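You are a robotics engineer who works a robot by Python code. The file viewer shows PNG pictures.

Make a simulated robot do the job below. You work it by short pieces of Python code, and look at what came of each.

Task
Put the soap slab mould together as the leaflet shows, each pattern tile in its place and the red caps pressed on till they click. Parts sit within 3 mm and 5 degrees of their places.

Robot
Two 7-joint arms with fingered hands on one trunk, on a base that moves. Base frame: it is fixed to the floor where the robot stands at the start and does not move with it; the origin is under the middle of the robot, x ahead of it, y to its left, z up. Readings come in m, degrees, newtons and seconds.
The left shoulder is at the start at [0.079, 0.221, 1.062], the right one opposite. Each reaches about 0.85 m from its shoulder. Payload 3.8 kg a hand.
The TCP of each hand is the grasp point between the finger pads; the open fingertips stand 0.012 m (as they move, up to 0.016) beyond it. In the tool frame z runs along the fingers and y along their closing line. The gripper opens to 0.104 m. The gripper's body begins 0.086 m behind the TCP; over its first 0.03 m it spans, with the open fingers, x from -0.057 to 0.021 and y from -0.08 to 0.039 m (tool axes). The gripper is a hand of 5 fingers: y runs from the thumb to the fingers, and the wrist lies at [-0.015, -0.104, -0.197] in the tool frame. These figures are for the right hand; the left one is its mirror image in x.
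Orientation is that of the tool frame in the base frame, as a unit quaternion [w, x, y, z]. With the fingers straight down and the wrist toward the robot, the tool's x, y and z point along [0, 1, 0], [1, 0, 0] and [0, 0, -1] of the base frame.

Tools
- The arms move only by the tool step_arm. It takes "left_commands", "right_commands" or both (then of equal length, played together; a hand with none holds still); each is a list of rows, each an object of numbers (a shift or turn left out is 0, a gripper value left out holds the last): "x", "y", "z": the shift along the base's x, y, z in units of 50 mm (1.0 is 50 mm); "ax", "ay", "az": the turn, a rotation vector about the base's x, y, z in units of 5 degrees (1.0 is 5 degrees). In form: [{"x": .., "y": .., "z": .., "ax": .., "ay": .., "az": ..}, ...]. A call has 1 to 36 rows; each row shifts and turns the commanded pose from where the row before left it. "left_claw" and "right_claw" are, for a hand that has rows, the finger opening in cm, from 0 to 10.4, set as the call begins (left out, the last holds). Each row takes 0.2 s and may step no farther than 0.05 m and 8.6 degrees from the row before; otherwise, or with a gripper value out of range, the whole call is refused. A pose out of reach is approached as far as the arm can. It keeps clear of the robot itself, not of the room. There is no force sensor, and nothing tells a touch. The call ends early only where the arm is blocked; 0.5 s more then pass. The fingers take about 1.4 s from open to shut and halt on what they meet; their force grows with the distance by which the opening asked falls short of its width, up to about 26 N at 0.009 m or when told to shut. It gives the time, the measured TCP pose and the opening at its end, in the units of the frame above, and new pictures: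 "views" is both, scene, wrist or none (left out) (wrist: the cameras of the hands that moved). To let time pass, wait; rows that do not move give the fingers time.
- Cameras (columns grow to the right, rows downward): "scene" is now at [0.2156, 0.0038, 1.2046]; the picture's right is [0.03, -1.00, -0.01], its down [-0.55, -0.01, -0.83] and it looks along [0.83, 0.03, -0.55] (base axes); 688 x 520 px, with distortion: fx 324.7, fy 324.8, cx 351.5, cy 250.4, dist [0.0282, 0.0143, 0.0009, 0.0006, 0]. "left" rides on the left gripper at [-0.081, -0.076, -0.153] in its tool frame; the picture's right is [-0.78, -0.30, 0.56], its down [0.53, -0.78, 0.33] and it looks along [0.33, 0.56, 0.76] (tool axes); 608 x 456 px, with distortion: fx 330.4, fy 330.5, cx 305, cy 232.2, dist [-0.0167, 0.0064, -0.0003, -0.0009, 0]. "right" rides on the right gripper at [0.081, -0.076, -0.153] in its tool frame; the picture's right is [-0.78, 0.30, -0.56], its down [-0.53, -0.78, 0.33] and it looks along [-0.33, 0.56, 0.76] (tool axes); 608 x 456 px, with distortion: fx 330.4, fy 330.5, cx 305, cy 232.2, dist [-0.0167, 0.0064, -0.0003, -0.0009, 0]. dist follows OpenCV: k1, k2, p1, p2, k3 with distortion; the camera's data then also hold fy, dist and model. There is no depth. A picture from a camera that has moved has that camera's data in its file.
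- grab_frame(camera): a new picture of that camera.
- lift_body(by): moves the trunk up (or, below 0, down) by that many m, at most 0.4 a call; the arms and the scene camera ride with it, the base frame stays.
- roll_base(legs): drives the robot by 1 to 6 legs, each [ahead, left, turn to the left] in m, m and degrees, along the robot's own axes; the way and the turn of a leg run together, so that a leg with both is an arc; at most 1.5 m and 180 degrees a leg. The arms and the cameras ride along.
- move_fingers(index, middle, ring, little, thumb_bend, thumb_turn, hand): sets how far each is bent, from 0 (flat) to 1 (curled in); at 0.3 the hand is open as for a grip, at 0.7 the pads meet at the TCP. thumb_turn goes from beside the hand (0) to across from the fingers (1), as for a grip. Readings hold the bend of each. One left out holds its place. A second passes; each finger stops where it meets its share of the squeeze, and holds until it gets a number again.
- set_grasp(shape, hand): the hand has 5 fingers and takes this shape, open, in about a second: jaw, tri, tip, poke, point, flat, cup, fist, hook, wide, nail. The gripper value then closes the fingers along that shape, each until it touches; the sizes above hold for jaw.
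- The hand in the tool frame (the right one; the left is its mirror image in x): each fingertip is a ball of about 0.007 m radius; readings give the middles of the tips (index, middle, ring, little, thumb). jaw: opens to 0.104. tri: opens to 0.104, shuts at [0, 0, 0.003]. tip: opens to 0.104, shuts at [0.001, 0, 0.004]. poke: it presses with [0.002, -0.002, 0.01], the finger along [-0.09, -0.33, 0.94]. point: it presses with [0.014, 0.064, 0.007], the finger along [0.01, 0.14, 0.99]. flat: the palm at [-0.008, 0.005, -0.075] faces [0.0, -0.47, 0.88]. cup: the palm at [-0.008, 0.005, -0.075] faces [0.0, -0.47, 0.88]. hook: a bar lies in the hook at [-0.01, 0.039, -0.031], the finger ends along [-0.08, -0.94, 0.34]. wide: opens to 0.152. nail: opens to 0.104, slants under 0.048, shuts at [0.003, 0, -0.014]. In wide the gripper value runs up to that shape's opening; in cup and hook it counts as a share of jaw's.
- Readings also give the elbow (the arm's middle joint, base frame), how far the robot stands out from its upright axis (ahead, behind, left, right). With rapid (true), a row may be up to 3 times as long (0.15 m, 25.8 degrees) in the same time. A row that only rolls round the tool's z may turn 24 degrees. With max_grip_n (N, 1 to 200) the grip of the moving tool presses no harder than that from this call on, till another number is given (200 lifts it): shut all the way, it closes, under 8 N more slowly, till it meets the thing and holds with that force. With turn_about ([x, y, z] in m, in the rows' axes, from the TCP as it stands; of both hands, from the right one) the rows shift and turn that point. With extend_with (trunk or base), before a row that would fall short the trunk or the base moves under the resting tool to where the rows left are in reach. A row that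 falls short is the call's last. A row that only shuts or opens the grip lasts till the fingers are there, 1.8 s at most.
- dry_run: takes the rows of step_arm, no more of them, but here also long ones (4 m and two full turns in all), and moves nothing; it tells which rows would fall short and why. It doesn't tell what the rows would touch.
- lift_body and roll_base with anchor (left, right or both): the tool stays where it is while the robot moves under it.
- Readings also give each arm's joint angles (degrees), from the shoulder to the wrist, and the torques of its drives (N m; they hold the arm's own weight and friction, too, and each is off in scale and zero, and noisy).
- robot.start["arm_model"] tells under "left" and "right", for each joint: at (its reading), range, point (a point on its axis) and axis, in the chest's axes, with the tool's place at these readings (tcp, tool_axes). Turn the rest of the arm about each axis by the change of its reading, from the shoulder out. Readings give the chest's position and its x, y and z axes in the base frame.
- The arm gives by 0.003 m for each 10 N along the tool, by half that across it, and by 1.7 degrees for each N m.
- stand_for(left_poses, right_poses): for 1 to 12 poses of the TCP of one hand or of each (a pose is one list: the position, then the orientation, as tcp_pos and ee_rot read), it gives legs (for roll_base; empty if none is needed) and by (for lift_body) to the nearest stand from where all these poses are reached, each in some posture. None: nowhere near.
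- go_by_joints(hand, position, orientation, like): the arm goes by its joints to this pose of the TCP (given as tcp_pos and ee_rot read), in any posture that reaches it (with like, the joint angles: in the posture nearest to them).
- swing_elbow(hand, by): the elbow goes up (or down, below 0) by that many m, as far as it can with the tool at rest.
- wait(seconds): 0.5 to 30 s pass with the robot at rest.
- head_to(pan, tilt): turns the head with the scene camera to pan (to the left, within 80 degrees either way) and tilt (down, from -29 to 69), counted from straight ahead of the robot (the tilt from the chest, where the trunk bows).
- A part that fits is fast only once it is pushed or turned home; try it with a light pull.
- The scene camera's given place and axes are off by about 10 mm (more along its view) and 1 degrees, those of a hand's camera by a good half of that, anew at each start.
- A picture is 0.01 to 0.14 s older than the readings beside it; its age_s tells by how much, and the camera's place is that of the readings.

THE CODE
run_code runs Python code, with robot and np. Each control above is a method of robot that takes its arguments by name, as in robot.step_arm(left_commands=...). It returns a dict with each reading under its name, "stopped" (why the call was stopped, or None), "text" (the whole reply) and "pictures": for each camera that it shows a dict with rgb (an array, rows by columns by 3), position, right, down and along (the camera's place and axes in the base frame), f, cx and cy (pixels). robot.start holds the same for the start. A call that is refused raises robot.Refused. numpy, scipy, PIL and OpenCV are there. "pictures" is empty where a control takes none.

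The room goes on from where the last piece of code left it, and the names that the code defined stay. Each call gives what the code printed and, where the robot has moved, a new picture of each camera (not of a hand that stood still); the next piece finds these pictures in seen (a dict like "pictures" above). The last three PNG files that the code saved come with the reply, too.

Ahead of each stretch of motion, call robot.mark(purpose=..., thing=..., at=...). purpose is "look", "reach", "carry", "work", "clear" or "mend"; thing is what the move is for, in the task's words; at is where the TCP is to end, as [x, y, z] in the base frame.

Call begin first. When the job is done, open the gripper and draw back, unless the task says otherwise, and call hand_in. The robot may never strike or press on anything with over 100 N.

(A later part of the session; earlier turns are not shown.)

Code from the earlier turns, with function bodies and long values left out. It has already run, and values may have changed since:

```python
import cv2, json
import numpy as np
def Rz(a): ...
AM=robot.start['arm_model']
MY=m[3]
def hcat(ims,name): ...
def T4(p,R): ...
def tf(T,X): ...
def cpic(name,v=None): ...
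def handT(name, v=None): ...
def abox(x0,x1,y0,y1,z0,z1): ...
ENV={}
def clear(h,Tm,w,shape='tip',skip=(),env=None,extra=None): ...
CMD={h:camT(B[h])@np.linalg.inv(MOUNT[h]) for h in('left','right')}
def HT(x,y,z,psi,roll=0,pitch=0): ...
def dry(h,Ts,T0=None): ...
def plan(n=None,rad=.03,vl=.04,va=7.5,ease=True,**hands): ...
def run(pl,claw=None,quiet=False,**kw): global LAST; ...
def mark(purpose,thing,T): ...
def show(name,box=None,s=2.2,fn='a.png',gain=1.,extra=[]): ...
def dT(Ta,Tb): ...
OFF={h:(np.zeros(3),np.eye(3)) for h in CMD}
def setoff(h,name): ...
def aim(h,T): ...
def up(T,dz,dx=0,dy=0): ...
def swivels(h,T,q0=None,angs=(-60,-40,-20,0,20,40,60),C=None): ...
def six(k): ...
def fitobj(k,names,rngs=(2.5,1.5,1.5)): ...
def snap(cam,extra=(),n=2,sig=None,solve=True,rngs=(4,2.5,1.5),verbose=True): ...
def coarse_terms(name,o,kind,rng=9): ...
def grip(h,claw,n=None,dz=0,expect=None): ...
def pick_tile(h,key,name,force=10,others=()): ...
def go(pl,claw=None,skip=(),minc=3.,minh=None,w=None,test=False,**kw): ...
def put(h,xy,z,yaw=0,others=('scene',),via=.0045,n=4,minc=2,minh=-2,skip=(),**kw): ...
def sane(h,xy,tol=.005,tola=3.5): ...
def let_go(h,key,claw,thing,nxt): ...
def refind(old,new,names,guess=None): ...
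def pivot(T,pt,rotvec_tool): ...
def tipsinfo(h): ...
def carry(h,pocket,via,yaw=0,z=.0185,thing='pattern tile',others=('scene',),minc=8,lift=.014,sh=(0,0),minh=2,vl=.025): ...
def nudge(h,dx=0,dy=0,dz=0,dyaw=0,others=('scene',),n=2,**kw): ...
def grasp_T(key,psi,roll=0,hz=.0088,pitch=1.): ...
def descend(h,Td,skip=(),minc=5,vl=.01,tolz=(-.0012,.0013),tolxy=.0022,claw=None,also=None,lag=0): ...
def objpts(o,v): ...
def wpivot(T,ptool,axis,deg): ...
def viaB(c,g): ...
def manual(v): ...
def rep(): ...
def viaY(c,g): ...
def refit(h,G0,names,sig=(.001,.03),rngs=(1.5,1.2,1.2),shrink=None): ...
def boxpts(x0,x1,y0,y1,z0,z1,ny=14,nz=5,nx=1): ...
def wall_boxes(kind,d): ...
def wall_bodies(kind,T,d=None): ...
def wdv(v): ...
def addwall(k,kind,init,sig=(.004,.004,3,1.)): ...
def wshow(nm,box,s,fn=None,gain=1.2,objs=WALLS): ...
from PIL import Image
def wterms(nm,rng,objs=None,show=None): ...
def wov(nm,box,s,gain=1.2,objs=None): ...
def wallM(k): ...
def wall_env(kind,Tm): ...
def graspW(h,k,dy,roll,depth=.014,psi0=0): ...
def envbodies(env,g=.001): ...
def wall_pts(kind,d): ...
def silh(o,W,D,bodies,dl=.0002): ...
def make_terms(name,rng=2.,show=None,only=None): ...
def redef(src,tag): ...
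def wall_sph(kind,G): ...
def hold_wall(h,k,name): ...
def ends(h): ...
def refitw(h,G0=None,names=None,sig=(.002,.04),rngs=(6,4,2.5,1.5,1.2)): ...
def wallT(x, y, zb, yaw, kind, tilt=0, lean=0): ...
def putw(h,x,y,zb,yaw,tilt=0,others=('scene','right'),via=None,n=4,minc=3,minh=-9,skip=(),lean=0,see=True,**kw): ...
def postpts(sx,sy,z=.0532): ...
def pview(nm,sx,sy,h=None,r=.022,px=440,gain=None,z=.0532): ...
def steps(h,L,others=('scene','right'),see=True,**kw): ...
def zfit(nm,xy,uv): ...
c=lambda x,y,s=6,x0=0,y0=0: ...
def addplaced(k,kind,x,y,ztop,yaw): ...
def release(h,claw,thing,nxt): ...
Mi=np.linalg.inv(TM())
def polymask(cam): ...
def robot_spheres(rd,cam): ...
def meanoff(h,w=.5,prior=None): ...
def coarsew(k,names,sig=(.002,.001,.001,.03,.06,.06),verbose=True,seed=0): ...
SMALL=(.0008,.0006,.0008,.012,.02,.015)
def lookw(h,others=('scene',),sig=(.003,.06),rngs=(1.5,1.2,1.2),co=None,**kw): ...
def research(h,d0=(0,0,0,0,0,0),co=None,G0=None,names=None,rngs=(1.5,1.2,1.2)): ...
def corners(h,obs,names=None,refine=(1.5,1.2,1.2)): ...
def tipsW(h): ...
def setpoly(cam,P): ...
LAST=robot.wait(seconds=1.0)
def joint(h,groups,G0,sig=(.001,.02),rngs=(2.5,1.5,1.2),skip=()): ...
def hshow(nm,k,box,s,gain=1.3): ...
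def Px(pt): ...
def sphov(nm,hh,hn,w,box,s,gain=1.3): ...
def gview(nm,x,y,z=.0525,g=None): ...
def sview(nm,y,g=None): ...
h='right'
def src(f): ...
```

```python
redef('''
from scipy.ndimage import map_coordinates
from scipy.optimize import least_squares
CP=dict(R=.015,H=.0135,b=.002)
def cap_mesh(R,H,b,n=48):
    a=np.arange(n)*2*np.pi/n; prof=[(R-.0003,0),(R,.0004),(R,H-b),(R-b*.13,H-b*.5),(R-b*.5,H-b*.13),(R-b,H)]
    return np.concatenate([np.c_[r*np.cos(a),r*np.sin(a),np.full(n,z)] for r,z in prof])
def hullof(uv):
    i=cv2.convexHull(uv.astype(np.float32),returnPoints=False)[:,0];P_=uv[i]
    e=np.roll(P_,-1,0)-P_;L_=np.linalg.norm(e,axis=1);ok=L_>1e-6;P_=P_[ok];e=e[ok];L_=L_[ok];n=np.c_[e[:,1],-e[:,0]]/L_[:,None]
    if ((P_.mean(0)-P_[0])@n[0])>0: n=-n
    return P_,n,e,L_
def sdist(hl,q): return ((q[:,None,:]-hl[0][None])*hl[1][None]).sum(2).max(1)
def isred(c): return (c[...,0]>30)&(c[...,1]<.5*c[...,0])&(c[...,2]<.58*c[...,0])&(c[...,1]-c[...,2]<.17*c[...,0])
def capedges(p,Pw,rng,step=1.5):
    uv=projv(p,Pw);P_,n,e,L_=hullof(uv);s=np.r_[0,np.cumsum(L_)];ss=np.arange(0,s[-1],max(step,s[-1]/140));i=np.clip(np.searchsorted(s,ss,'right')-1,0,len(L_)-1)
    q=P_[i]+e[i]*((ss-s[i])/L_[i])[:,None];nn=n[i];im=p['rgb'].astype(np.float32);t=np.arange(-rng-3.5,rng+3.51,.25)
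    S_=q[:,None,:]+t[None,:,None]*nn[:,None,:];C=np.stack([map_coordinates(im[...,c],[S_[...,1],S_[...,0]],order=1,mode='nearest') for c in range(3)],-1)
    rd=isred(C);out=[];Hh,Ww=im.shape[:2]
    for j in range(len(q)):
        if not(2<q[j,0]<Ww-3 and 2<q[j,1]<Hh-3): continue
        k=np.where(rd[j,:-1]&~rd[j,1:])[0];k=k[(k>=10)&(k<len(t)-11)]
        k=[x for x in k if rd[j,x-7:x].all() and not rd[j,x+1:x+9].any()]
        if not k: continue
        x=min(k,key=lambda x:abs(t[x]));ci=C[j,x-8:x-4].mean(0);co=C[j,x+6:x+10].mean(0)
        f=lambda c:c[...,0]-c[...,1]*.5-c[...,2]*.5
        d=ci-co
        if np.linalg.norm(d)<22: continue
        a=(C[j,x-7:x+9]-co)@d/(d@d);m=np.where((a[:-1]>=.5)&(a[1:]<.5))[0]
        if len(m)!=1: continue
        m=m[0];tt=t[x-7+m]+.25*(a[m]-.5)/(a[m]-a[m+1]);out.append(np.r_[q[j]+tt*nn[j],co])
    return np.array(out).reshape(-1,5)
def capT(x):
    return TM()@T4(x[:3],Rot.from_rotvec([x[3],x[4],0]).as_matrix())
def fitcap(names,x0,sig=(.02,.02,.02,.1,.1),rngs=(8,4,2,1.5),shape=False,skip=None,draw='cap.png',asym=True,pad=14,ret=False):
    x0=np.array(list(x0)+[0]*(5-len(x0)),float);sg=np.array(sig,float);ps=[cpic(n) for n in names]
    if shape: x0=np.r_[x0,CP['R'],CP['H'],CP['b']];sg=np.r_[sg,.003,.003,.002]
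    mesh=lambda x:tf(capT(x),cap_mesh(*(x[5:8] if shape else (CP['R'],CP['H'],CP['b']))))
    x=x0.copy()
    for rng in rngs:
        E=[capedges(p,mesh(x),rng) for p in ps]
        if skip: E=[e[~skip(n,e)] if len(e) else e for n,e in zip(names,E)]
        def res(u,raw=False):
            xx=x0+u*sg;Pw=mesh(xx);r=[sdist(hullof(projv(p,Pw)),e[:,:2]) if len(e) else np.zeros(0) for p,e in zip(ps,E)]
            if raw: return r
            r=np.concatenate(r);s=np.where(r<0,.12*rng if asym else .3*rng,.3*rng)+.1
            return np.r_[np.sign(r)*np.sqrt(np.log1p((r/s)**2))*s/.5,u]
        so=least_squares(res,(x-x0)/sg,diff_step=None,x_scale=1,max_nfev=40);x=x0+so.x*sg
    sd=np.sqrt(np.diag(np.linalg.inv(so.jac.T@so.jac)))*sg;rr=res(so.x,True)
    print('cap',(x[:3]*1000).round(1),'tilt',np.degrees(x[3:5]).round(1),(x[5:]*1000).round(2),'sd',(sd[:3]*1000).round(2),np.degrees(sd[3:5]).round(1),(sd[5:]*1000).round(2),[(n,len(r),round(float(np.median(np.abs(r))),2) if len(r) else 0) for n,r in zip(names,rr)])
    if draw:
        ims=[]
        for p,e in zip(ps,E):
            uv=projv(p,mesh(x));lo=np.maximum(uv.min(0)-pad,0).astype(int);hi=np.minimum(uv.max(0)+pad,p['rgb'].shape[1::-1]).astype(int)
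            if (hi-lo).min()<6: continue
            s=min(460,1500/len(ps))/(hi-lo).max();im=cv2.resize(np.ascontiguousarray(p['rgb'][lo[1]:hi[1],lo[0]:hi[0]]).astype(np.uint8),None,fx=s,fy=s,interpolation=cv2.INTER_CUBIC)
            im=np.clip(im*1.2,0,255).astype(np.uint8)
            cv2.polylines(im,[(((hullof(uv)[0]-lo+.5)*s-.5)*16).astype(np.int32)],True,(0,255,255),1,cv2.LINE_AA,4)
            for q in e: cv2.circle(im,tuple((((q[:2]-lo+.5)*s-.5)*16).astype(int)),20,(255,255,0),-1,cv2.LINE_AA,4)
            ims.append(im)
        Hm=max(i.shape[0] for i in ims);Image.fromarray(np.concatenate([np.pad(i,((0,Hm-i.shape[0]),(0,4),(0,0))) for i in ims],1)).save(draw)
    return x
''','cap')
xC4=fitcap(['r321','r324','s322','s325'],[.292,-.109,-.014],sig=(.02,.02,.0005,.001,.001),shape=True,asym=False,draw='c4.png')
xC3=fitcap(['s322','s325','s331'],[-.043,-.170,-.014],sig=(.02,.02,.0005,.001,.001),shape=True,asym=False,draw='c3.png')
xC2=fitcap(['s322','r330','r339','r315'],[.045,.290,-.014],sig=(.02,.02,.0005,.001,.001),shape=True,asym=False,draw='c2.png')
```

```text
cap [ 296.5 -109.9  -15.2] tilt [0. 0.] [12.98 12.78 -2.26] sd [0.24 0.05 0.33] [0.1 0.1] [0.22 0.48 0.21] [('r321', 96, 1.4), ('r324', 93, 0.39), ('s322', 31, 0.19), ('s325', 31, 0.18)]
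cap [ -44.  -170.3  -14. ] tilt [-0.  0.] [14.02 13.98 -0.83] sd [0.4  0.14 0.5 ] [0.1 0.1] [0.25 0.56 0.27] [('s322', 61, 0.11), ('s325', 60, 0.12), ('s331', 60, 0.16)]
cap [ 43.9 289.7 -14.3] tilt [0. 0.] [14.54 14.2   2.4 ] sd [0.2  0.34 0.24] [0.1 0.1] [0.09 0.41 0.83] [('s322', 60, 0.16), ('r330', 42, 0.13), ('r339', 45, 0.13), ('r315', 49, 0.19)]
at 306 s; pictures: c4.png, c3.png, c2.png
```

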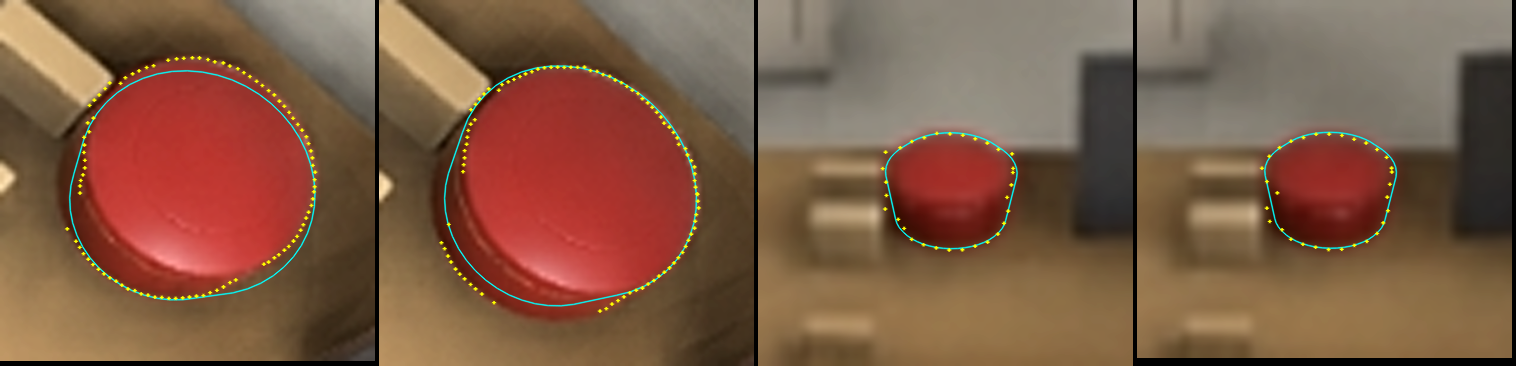

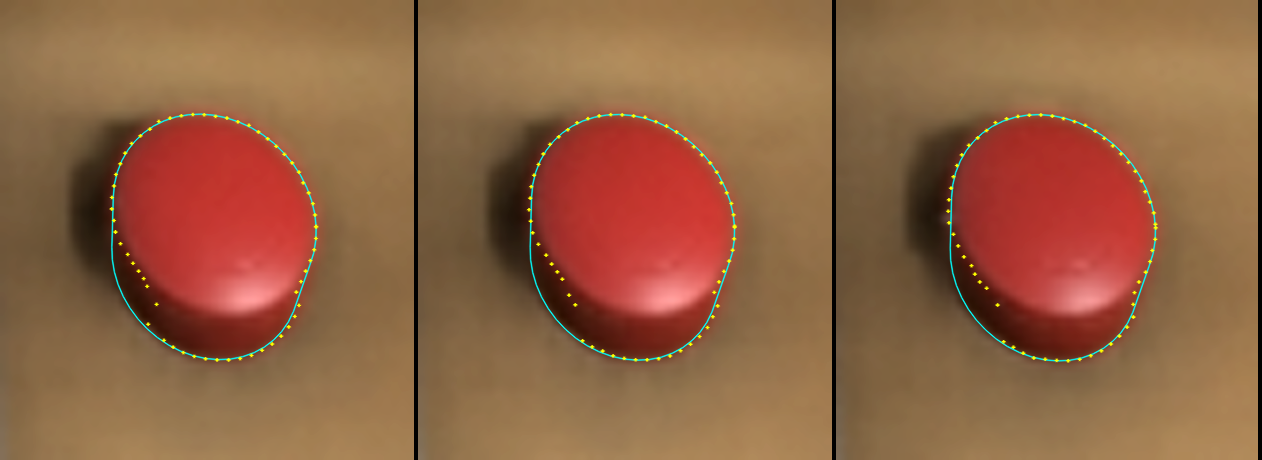

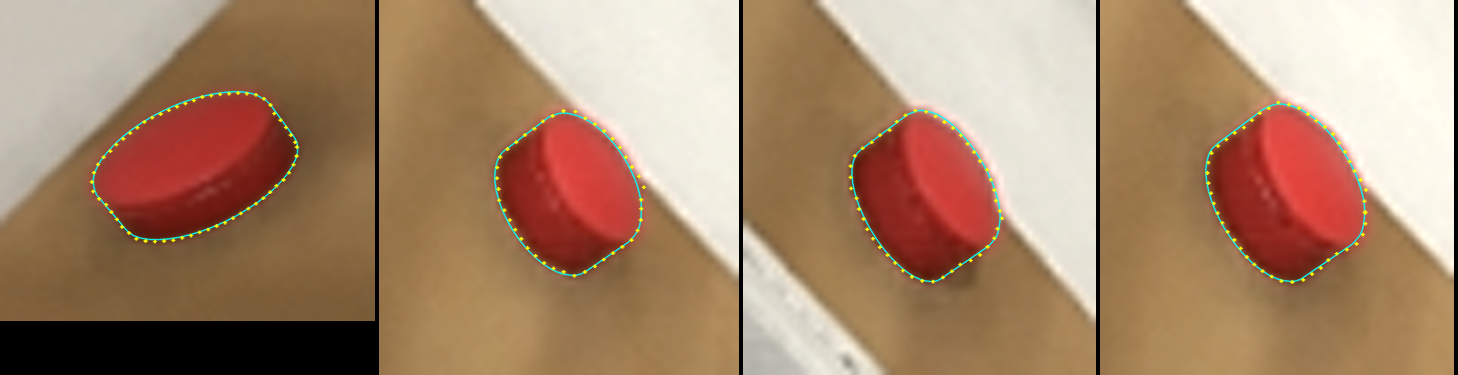

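```python
def crop(nm,box,s,g=1.3,gam=1.):
    im=cpic(nm)['rgb'][box[1]:box[3],box[0]:box[2]].astype(np.float32)
    im=255*np.clip(im*g/255,0,1)**gam
    return cv2.resize(im,None,fx=s,fy=s,interpolation=cv2.INTER_CUBIC).clip(0,255).astype(np.uint8)
def hc(ims,fn):
    Hm=max(i.shape[0] for i in ims);Image.fromarray(np.concatenate([np.pad(i,((0,Hm-i.shape[0]),(0,4),(0,0))) for i in ims],1)).save(fn)
hc([crop('r324',(150,170,235,255),6,1.2,.7),crop('r328',(150,170,235,255),6,1.2,.7),crop('r321',(135,188,220,273),6,1.2,.7)],'a.png')
hc([crop('r342',(110,325,240,440),5,1.1),crop('r339',(100,330,230,440),5,1.1)],'b.png')
im=cpic('r324')['rgb']
print(im[225,158:175].round().astype(int).tolist())
print(im[232:246,180].round().astype(int).tolist())
for k in ['pinNR','postNR0','postNR1','postNR2','postNR3','LW1p','SW1p','C3']: 
    print(k,ENV[k] if not isinstance(ENV[k],tuple) else [np.round(np.array(x)*1000,1).tolist() for x in ENV[k]])
```

```text
[[101, 80, 52], [96, 76, 49], [92, 72, 47], [91, 71, 47], [90, 70, 47], [87, 66, 45], [89, 66, 46], [76, 45, 30], [57, 17, 6], [67, 21, 12], [77, 26, 16], [82, 26, 17], [87, 28, 18], [92, 30, 19], [97, 30, 18], [99, 29, 17], [126, 56, 43]]
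[[112, 35, 22], [110, 33, 22], [108, 33, 21], [107, 32, 21], [107, 33, 22], [104, 32, 22], [96, 33, 20], [97, 47, 30], [104, 69, 47], [103, 76, 51], [104, 79, 53], [104, 79, 52], [105, 81, 53], [109, 84, 56]]
pinNR [[[1000.0, 0.0, 0.0, -79.5], [0.0, 1000.0, 0.0, -120.3], [0.0, 0.0, 1000.0, 58.0], [0.0, 0.0, 0.0, 1000.0]], [4.0, 4.0, 5.0]]
postNR0 [[[1000.0, 0.0, 0.0, -80.0], [0.0, 1000.0, 0.0, -121.0], [0.0, 0.0, 1000.0, 26.6], [0.0, 0.0, 0.0, 1000.0]], [7.5, 7.5, 26.6]]
postNR1 [[[1000.0, 0.0, 0.0, -70.3], [0.0, 1000.0, 0.0, -111.3], [0.0, 0.0, 1000.0, 26.6], [0.0, 0.0, 0.0, 1000.0]], [2.8, 2.8, 26.6]]
postNR2 [[[1000.0, 0.0, 0.0, -83.0], [0.0, 1000.0, 0.0, -111.0], [0.0, 0.0, 1000.0, 26.6], [0.0, 0.0, 0.0, 1000.0]], [4.5, 2.5, 26.6]]
postNR3 [[[1000.0, 0.0, 0.0, -70.0], [0.0, 1000.0, 0.0, -124.0], [0.0, 0.0, 1000.0, 26.6], [0.0, 0.0, 0.0, 1000.0]], [2.5, 4.5, 26.6]]
LW1p [[[-1000.0, -0.0, 0.0, -72.4], [0.0, -1000.0, 0.0, -0.0], [0.0, 0.0, 1000.0, 27.5], [0.0, 0.0, 0.0, 1000.0]], [5.5, 112.6, 25.1]]
SW1p [[[0.0, 1000.0, 0.0, -0.0], [-1000.0, 0.0, 0.0, -113.8], [0.0, 0.0, 1000.0, 27.4], [0.0, 0.0, 0.0, 1000.0]], [5.2, 71.9, 25.1]]
C3 [[[1000.0, 0.0, 0.0, -43.0], [0.0, 1000.0, 0.0, -170.0], [0.0, 0.0, 1000.0, -7.5], [0.0, 0.0, 0.0, 1000.0]], [15.0, 15.0, 7.5]]
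at 306 s; pictures: a.png, b.png
```

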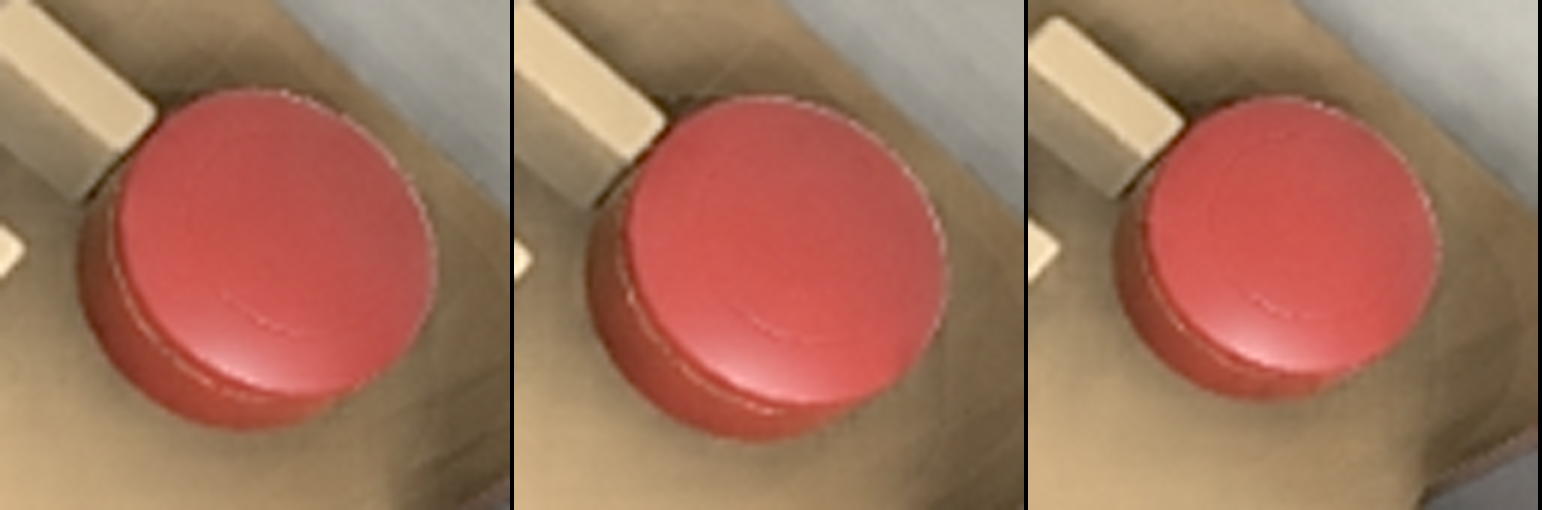

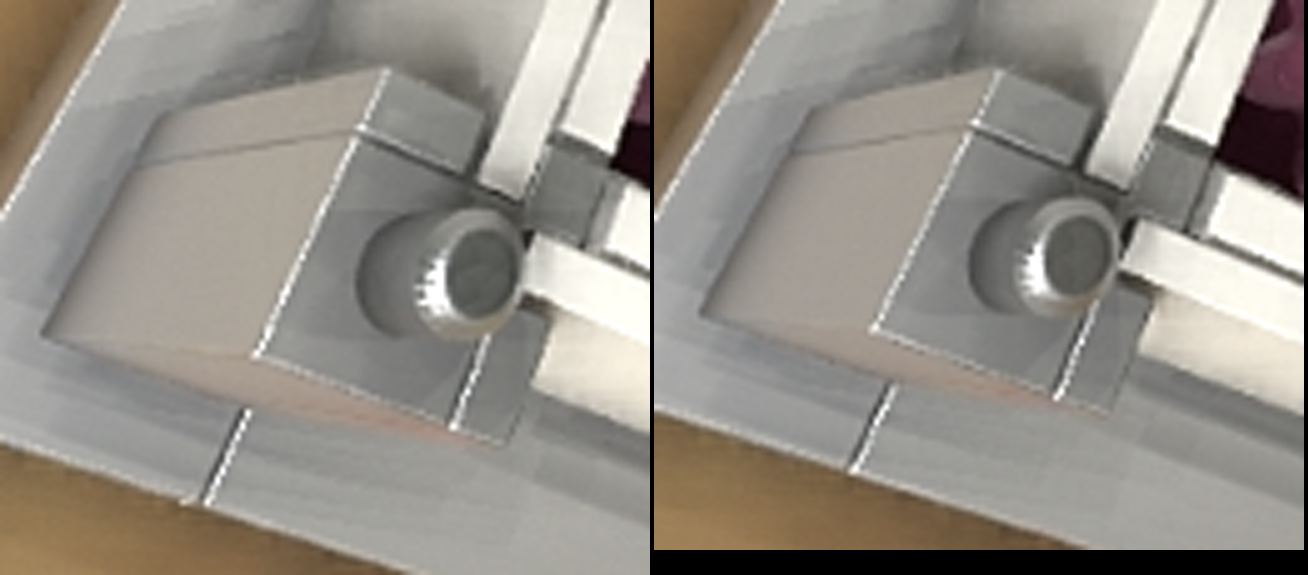

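```python
redef('''
def cap_mesh(R,H,b,n=48):
    a=np.arange(n)*2*np.pi/n; prof=[(R-.0003,0),(R,.0004),(R,H-b-.001),(R-.0006,H-b),(R*.55,H)]
    return np.concatenate([np.c_[r*np.cos(a),r*np.sin(a),np.full(n,z)] for r,z in prof])
def isred(c): return (c[...,0]>18)&(c[...,1]<.53*c[...,0])&(c[...,2]<.6*c[...,0])&(c[...,1]-c[...,2]<.21*c[...,0])&(c[...,2]-c[...,1]<.1*c[...,0])
def capedges(p,Pw,rng,step=1.5):
    uv=projv(p,Pw);P_,n,e,L_=hullof(uv);s=np.r_[0,np.cumsum(L_)];ss=np.arange(0,s[-1],max(step,s[-1]/140));i=np.clip(np.searchsorted(s,ss,'right')-1,0,len(L_)-1)
    q=P_[i]+e[i]*((ss-s[i])/L_[i])[:,None];nn=n[i];im=p['rgb'].astype(np.float32);t=np.arange(-rng-3.5,rng+3.51,.25)
    S_=q[:,None,:]+t[None,:,None]*nn[:,None,:];C=np.stack([map_coordinates(im[...,c],[S_[...,1],S_[...,0]],order=1,mode='nearest') for c in range(3)],-1)
    rd=isred(C);out=[];Hh,Ww=im.shape[:2]
    for j in range(len(q)):
        if not(2<q[j,0]<Ww-3 and 2<q[j,1]<Hh-3): continue
        k=np.where(rd[j,:-1]&~rd[j,1:])[0];k=k[(k>=10)&(k<len(t)-12)]
        k=[x for x in k if rd[j,x-7:x].all() and not rd[j,x+1:x+11].any()]
        if not k: continue
        x=min(k,key=lambda x:abs(t[x]));ci=C[j,x-8:x-4].mean(0);co=C[j,x+7:x+11].mean(0)
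        if co[1]<.6*co[0] or co.sum()<40: continue
        a=(np.linalg.pinv(np.c_[ci,co])@C[j,x-7:x+9].T)[1];m=np.where((a[:-1]<=.5)&(a[1:]>.5))[0]
        if len(m)!=1: continue
        m=m[0];tt=t[x-7+m]+.25*(a[m]-.5)/(a[m]-a[m+1]);out.append(np.r_[q[j]+tt*nn[j],co])
    return np.array(out).reshape(-1,5)
''','cap')
CP.update(R=.0148,H=.014,b=.0015)
xC4=fitcap(['r324','s322','s325'],[.294,-.109,-.014],sig=(.02,.02,.0005,.001,.001),shape=True,asym=False,draw=None)
xC3=fitcap(['s322','s325','s331'],[-.043,-.170,-.014],sig=(.02,.02,.0005,.001,.001),shape=True,asym=False,draw='c3.png')
xC2=fitcap(['s322','r330','r339','r315','r342'],[.045,.290,-.014],sig=(.02,.02,.0005,.001,.001),shape=True,asym=False,draw='c2.png')
xC1=fitcap(['s322','r330','r339','r315','r342'],[.124,.289,-.014],sig=(.02,.02,.0005,.001,.001),shape=True,asym=False,draw=None)
for n in ['r321','r324','r328']: x=fitcap([n],[.294,-.109,-.014],sig=(.02,.02,.0005,.001,.001),shape=True,asym=False,draw='c4.png')
```

```text
cap [ 296.2 -109.9  -13.6] tilt [-0. -0.] [15.22 13.43  1.75] sd [0.18 0.05 0.3 ] [0.1 0.1] [0.07 1.68 1.67] [('r324', 107, 0.17), ('s322', 31, 0.15), ('s325', 31, 0.15)]
cap [ -42.1 -170.4  -14. ] tilt [-0.  0.] [15.72 12.73  2.07] sd [0.32 0.12 0.5 ] [0.1 0.1] [0.13 1.7  1.67] [('s322', 62, 0.18), ('s325', 62, 0.16), ('s331', 64, 0.18)]
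cap [ 44.1 290.  -14.6] tilt [ 0. -0.] [14.57 14.71  1.18] sd [0.17 0.31 0.21] [0.1 0.1] [0.08 1.67 1.66] [('s322', 60, 0.14), ('r330', 42, 0.24), ('r339', 45, 0.1), ('r315', 49, 0.26), ('r342', 46, 0.21)]
cap [122.6 288.  -14.4] tilt [ 0. -0.] [14.59 14.69  1.19] sd [0.28 0.39 0.25] [0.1 0.1] [0.1  1.67 1.67] [('s322', 49, 0.15), ('r330', 40, 0.22), ('r339', 42, 0.1), ('r315', 35, 0.26), ('r342', 43, 0.22)]
cap [ 298.3 -108.7  -14. ] tilt [ 0. -0.] [15.31 12.94  1.97] sd [0.26 0.07 0.5 ] [0.1 0.1] [0.1  1.69 1.67] [('r321', 97, 0.18)]
cap [ 296.5 -110.   -14. ] tilt [-0. -0.] [15.28 13.31  1.81] sd [0.29 0.06 0.5 ] [0.1 0.1] [0.09 1.68 1.67] [('r324', 107, 0.16)]
cap [ 297.9 -109.   -14. ] tilt [-0. -0.] [15.24 13.27  1.83] sd [0.29 0.06 0.5 ] [0.1 0.1] [0.09 1.68 1.67] [('r328', 109, 0.2)]
at 306 s; pictures: c3.png, c2.png, c4.png
```

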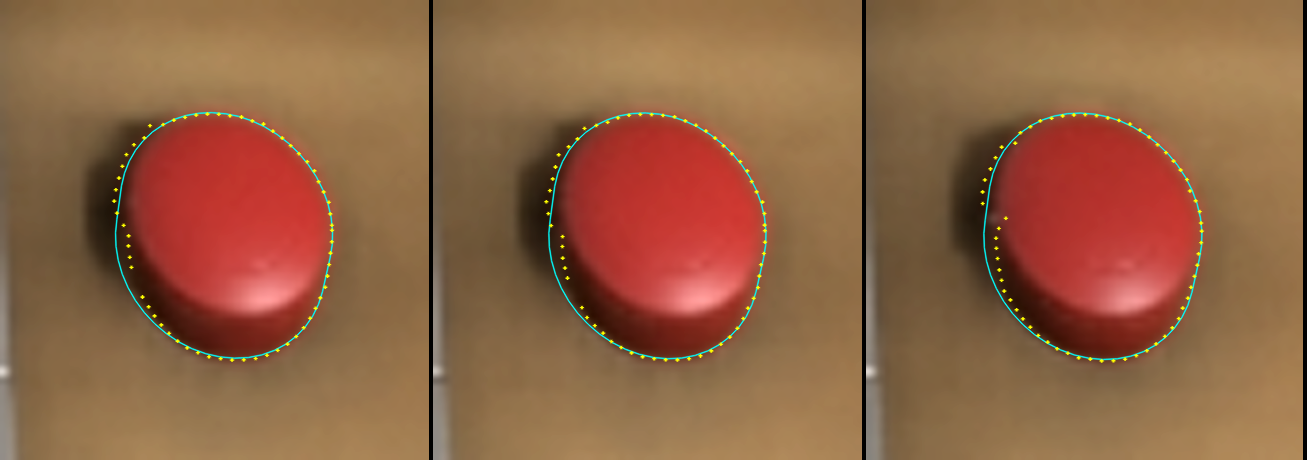

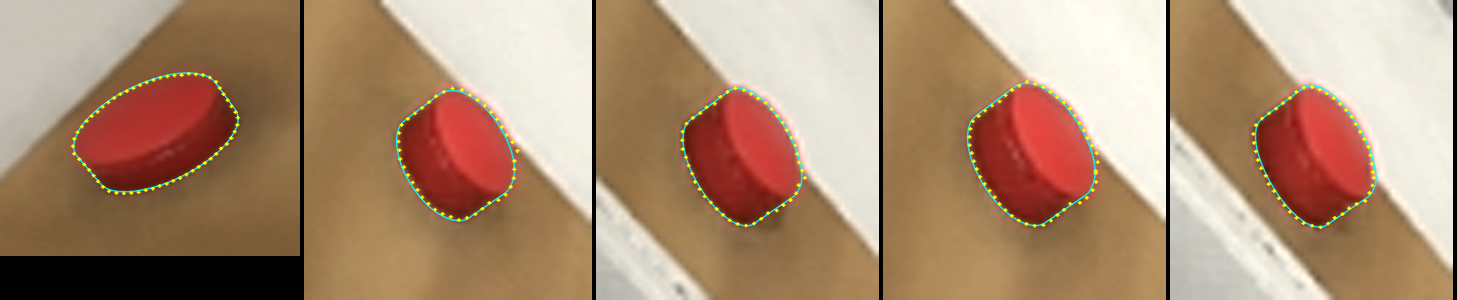

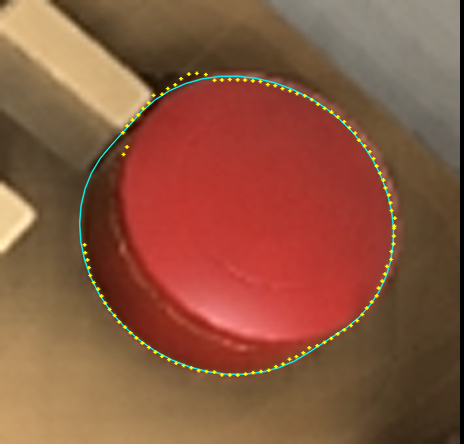

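```python
import types
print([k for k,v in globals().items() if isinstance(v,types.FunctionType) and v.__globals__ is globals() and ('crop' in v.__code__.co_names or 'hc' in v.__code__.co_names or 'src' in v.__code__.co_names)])
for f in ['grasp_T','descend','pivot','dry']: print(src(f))
CP.update(R=.015,H=.014,b=.0015)
addplaced('D3p','DS',0,-.0548,.0503,90)
CAPS=dict(C1=np.array([.1226,.288]),C2=np.array([.0441,.290]),C3=np.array([-.043,-.1704]),C4=np.array([.297,-.1095]))
for k,c in CAPS.items(): ENV[k]=abox(c[0]*1e3-13,c[0]*1e3+13,c[1]*1e3-13,c[1]*1e3+13,-14,0)
ENV['plate']=abox(-98,98,-139,139,-14,2)
for k in ENV:
    if k.startswith('rack'): print(k,(ENV[k][0][:3,3]*1000).round(),(ENV[k][1]*1000).round())
for k,hh,pss in [('C3','right',(0,20,45,60,75,90,110)),('C4','right',(-20,0,15,30,45)),('C1','left',(-90,-70,-45,-20)),('C2','left',(-135,-110,-90,-70))]:
    for ps_ in pss:
        T=HT(*CAPS[k],-.0005,ps_);print(k,ps_,clear(hh,Mi@T,.04,'tri',skip=(k,)))
```

```text
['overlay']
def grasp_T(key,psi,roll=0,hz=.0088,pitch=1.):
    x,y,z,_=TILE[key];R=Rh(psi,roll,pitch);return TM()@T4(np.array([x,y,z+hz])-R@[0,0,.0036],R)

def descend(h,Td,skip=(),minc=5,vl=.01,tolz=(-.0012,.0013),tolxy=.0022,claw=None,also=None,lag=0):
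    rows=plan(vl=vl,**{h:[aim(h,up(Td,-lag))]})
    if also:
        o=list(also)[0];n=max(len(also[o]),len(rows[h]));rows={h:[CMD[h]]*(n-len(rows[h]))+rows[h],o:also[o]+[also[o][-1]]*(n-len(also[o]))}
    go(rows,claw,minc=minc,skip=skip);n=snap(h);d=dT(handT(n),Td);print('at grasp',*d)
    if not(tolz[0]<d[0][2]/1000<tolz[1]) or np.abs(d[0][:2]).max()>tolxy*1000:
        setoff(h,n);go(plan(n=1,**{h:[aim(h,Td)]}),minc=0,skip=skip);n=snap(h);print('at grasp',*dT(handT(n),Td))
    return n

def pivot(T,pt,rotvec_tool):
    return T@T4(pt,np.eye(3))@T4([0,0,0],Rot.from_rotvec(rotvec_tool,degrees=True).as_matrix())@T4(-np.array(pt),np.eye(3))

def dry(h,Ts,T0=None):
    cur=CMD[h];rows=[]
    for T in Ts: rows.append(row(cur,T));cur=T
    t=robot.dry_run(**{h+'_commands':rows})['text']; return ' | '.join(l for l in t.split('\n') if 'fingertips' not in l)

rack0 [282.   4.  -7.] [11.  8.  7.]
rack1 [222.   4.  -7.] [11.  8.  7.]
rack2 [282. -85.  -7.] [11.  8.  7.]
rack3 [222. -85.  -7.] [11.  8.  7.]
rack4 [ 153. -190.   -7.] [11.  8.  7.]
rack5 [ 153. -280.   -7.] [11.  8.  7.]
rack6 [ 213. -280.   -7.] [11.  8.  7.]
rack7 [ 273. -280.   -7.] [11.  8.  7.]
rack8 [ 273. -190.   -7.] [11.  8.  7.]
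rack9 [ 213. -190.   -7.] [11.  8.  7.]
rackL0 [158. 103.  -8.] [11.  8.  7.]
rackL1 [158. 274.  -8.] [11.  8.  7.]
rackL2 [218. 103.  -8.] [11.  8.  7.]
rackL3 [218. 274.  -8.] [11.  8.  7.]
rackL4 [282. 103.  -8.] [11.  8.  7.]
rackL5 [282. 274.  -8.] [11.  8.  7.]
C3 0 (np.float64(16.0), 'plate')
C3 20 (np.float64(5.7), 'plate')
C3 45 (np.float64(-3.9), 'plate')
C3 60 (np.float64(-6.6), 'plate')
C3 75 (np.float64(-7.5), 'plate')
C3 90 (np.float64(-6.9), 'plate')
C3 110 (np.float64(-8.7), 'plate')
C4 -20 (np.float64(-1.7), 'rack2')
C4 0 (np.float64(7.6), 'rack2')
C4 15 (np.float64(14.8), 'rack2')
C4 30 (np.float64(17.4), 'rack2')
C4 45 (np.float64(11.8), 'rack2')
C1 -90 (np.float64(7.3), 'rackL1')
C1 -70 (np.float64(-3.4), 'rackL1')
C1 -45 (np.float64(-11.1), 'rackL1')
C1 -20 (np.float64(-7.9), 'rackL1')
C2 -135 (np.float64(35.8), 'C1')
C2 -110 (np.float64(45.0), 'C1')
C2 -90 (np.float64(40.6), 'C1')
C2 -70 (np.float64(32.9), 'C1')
at 306 s; pictures: none, as the robot has not moved
```

```python
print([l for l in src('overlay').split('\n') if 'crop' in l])
def capgrasp(c,psi,z=-.0008,pitch=0):
    T=HT(c[0],c[1],z,psi,0,pitch);return T@T4([0,-.001,0],np.eye(3))
PIN=dict(FL=(.0795,.1204),FR=(.0795,-.1204),NL=(-.0795,.1204),NR=(-.0795,-.1204))
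OFF[h]=(Rz(MY)@np.array([0,-.0005,-.0014]),np.eye(3))
Tg=capgrasp(CAPS['C3'],8)
Thov=aim(h,up(Tg,.022))
T1=up(CMD[h],.062)
T2=aim(h,up(Tg,.095))
pl=plan(right=[T1,T2,Thov],rad=.03)
go(pl,claw={h:4.0},test=True,skip=('D3p','C3'))
Ts=pl[h]+[aim(h,Tg),aim(h,up(Tg,.045)),aim(h,up(Tg,.09)),capgrasp(PIN['FR'],45,.09),capgrasp(PIN['FR'],45,.06)]
print(dry(h,Ts))
swivels(h,Tg)
print(robot.start['arm_model']['right'].get('range') if isinstance(robot.start['arm_model']['right'],dict) else '')
print(AM['right'].keys(), AM['right'].get('range'))
```

```text
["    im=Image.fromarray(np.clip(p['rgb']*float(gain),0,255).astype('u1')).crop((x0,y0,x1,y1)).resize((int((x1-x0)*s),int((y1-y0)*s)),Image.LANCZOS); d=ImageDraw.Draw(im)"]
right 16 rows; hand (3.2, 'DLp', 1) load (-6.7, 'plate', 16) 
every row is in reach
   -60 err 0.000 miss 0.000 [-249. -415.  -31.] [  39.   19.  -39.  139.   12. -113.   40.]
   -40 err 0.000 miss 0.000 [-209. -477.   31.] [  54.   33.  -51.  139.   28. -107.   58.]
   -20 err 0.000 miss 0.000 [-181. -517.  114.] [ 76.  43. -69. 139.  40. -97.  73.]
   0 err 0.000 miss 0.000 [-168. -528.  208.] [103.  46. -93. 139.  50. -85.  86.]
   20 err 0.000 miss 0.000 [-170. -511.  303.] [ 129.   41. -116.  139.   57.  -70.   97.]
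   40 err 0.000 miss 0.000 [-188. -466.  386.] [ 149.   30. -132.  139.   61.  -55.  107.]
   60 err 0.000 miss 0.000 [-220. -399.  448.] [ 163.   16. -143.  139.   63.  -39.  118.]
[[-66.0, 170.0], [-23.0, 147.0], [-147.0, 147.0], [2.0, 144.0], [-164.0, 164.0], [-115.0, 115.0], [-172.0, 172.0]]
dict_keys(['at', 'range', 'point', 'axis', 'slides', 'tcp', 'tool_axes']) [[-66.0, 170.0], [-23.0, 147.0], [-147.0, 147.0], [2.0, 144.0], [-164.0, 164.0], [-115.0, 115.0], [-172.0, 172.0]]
at 306 s; pictures: scene
```

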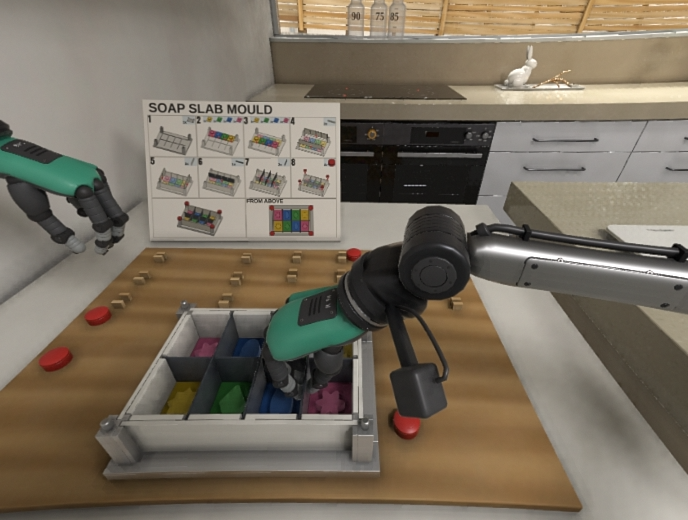

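```python
release(h,4.0,'third short divider',up(CMD[h],.06))
pl=plan(right=[up(CMD[h],.062),T2,Thov],rad=.03)
mark('reach','first red cap',Tg)
go(pl,skip=('D3p','C3'),minc=2)
n1=snap('right');n2=snap('scene');n3=snap('left')
setoff(h,n1)
for k in ['D1p','D2p','D3p']: fitobj(k,[n1,n2,n3])
x=fitcap([n1,n2],[*CAPS['C3'],-.014],sig=(.003,.003,.0005,.001,.001),rngs=(4,2,1.5))
hcat([show(n1,(0,0,608,456),1.3,None,1.0),show(n2,(80,200,500,500),1.9,None,1.0)],'a.png')
```

```text
right t 307.8 M [-25.  -55.1  36. ] err [-0.4 -1.5 -0.7] [-0.11  0.04 -0.11] open 0.0395 elbow [-135. -485.  218.] q [104.6, 35.6, -88.7, 114.5, 93.8, -50.7, -13.9] chest z 1.0723
tips [0.0092 0.0274 0.0045] [-0.0082  0.0281  0.0046] [-0.0254 -0.007  -0.0562] [-0.0003 -0.0278  0.0031] [0.55, 0.54, 0.96, 0.96, 0.55, 1.0]
right 16 rows; hand (3.2, 'DLp', 1) load (99, '', 0) 
right t 311.5 M [ -45.5 -172.3   23.8] err [-1.5 -2.3  1.2] [ 0.2   0.28 -0.3 ] open 0.0393 elbow [-174. -530.  254.] q [115.2, 46.3, -99.5, 139.2, 57.2, -80.2, 88.4] chest z 1.0766
r345 n 278 med 0.28 e [ 0.1 -0.8 -0.2 -1.5  1.3 -1.3]
s346 n 540 med 0.21 e [ 0.7 -0.5  0.5 -2.5 -1.3  1.9]
l347 n 264 med 0.2 e [ 2.1 -0.6  0.3  0.7  0.1  0.4]
hand-cmd [-1.4 -1.7  1. ] [ 0.09  0.21 -0.25]
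D1p [-0.2 -0.1 50.2] [90.27 -0.25 -0.48] sd [0.26 0.1  0.13] [0.15 0.19 0.63] [np.float64(0.04), np.float64(0.22), np.float64(0.04)]
D2p [-0.2 54.9 50. ] [-89.89   0.13  -0.51] sd [0.22 0.08 0.09] [0.11 0.14 0.66] [np.float64(0.13), np.float64(0.05)]
D3p [  0.2 -55.   49.5] [90.1   0.37 -0.03] sd [0.39 0.16 0.46] [0.18 0.49 1.  ] [np.float64(0.48), np.float64(0.58), np.float64(0.16)]
cap [ -43.6 -169.8  -12.8] tilt [-0. -0.] [] sd [0.16 0.15 0.32] [0.1 0.1] [] [('r345', 95, 0.19), ('s346', 32, 0.5)]
at 311 s; pictures: scene, right, cap.png, a.png
```

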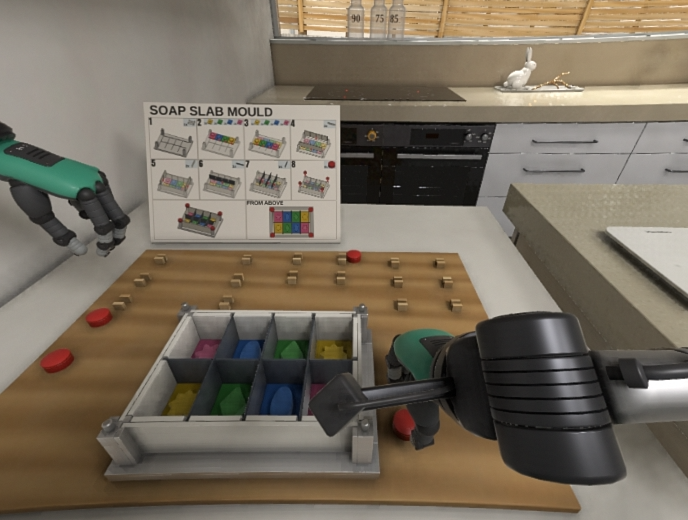

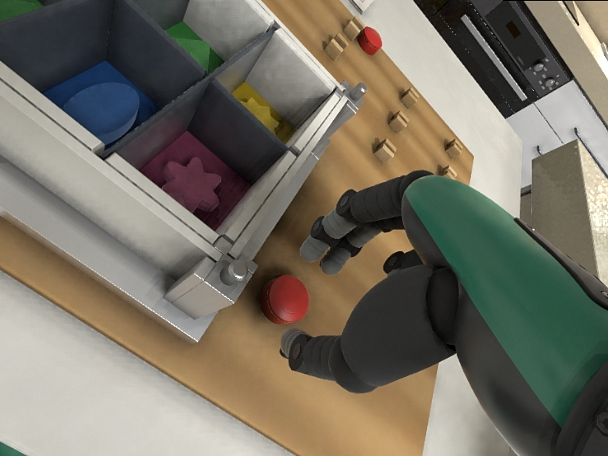

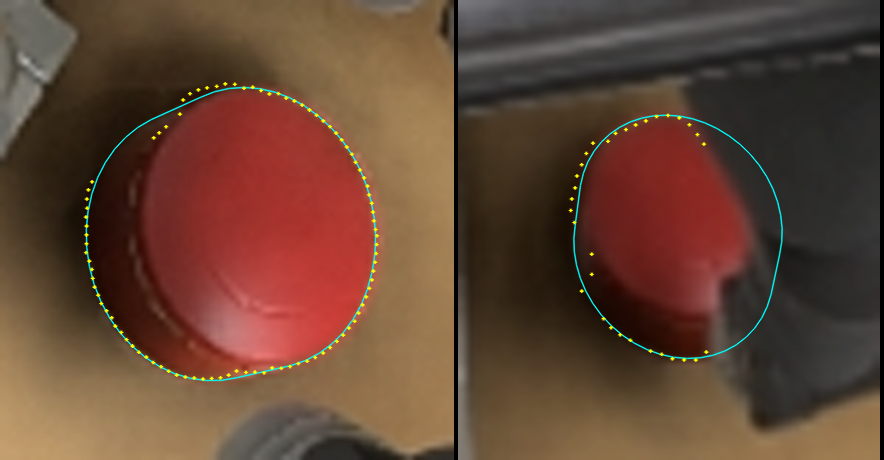

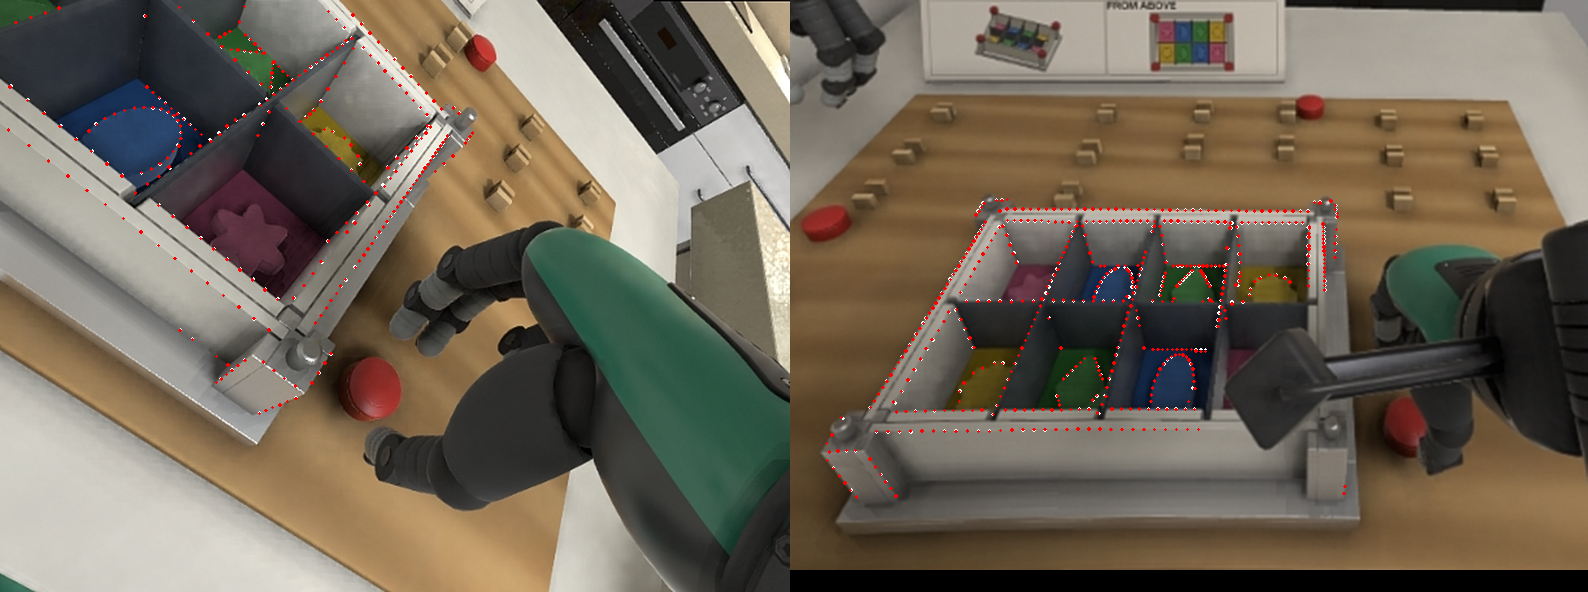

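```python
CAPS['C3']=np.array([-.0433,-.1701])
Tg=capgrasp(CAPS['C3'],8)
pl=plan(vl=.008,right=[aim(h,Tg)])
go(pl,skip=('C3',))
n1=snap('right');n2=snap('scene');setoff(h,n1);print('at grasp',*dT(handT(n1),Tg))
x=fitcap([n1],[*CAPS['C3'],-.014],sig=(.003,.003,.0003,.001,.001),rngs=(4,2,1.5),pad=50)
def tipsC(h,nm,x):
    t=np.array(LAST[h+'_fingertips'])[[0,1,4]];q=tf(np.linalg.inv(capT(x))@handT(nm),t)*1000
    print('tips in cap frame',q.round(1).tolist(),'r',np.linalg.norm(q[:,:2],axis=1).round(1),'open',LAST[h+'_opening'])
tipsC(h,n1,x)
```

```text
right 5 rows; hand (9.6, 'plate', 5) load (99, '', 0) 
right t 312.9 M [ -45.  -170.    -3.4] err [-2.1 -1.5 -1.5] [-0.07  0.18 -0.23] open 0.0393 elbow [-165. -525.  249.] q [114.0, 44.9, -103.2, 138.7, 52.6, -78.7, 90.4] chest z 1.0725
r348 n 226 med 0.32 e [ 0.  -1.2  0.1 -2.2  1.6 -0.3]
s349 n 574 med 0.19 e [ 0.4 -0.5  0.5 -2.2 -0.7  1.7]
hand-cmd [-0.8 -0.8  0.2] [-0.22  0.24 -0.25]
at grasp [ 0.5  0.9 -0.8] [-0.31  0.04  0.  ]
cap [ -43.4 -170.2  -13.5] tilt [-0. -0.] [] sd [0.15 0.15 0.25] [0.1 0.1] [] [('r348', 90, 0.26)]
tips in cap frame [[25.5, 13.7, 7.3], [28.6, -3.4, 7.3], [-27.9, -3.4, 8.9]] r [28.9 28.8 28.1] open 0.0393
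at 313 s; pictures: scene, right, cap.png
```

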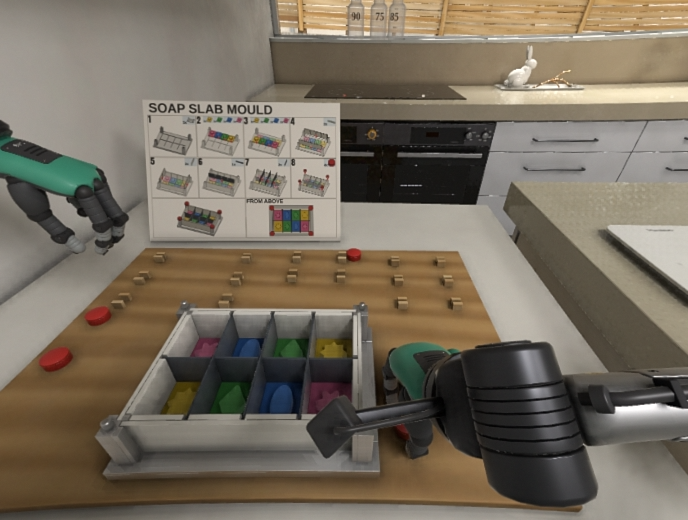

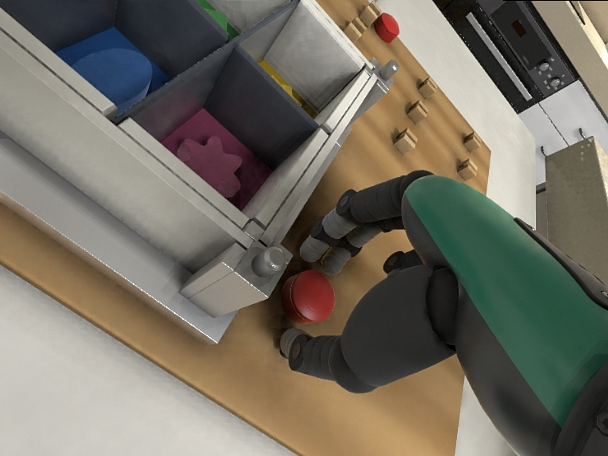

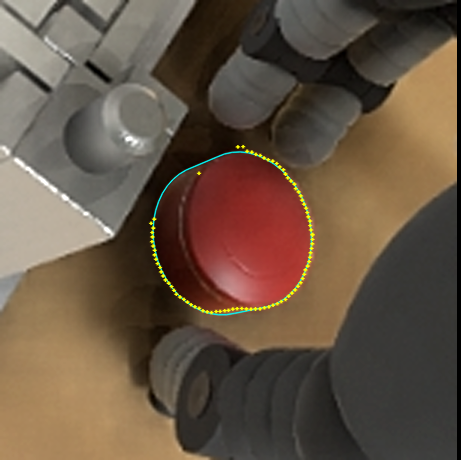

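```python
grip(h,2.4,12)
run({h:[CMD[h].copy()]})
n1=snap('right');setoff(h,n1)
x=fitcap([n1],[*CAPS['C3'],-.014],sig=(.003,.003,.0003,.001,.001),rngs=(4,2,1.5),pad=50)
tipsC(h,n1,x)
```

```text
right t 314.2 M [ -45.  -170.1   -3.5] err [-2.1 -1.6 -1.6] [-0.09  0.34 -0.23] open 0.0268 elbow [-165. -525.  249.] q [113.9, 45.0, -103.2, 138.7, 52.6, -78.7, 90.4] chest z 1.0724
tips [0.0086 0.0188 0.0035] [-0.0093  0.0195  0.003 ] [-0.0243 -0.0074 -0.0591] [ 0.0006 -0.0183  0.0019] [0.61, 0.61, 0.97, 0.99, 0.6, 1.0]
right t 314.9 M [ -45.  -170.1   -3.5] err [-2.1 -1.6 -1.6] [-0.09  0.34 -0.23] open 0.0262 elbow [-165. -525.  249.] q [113.9, 45.0, -103.2, 138.7, 52.6, -78.7, 90.4] chest z 1.0724
r350 n 227 med 0.31 e [ 0.1 -1.2 -0.2 -3.   1.8 -0.6]
hand-cmd [-0.9 -0.8  0.3] [-0.26  0.29 -0.29]
cap [ -43.5 -170.1  -13.6] tilt [ 0. -0.] [] sd [0.2  0.17 0.27] [0.1 0.1] [] [('r350', 64, 0.23)]
tips in cap frame [[17.9, 11.6, 7.6], [21.1, -5.1, 8.2], [-21.1, -1.7, 8.6]] r [21.4 21.7 21.2] open 0.0262
at 315 s; pictures: scene, right, cap.png
```

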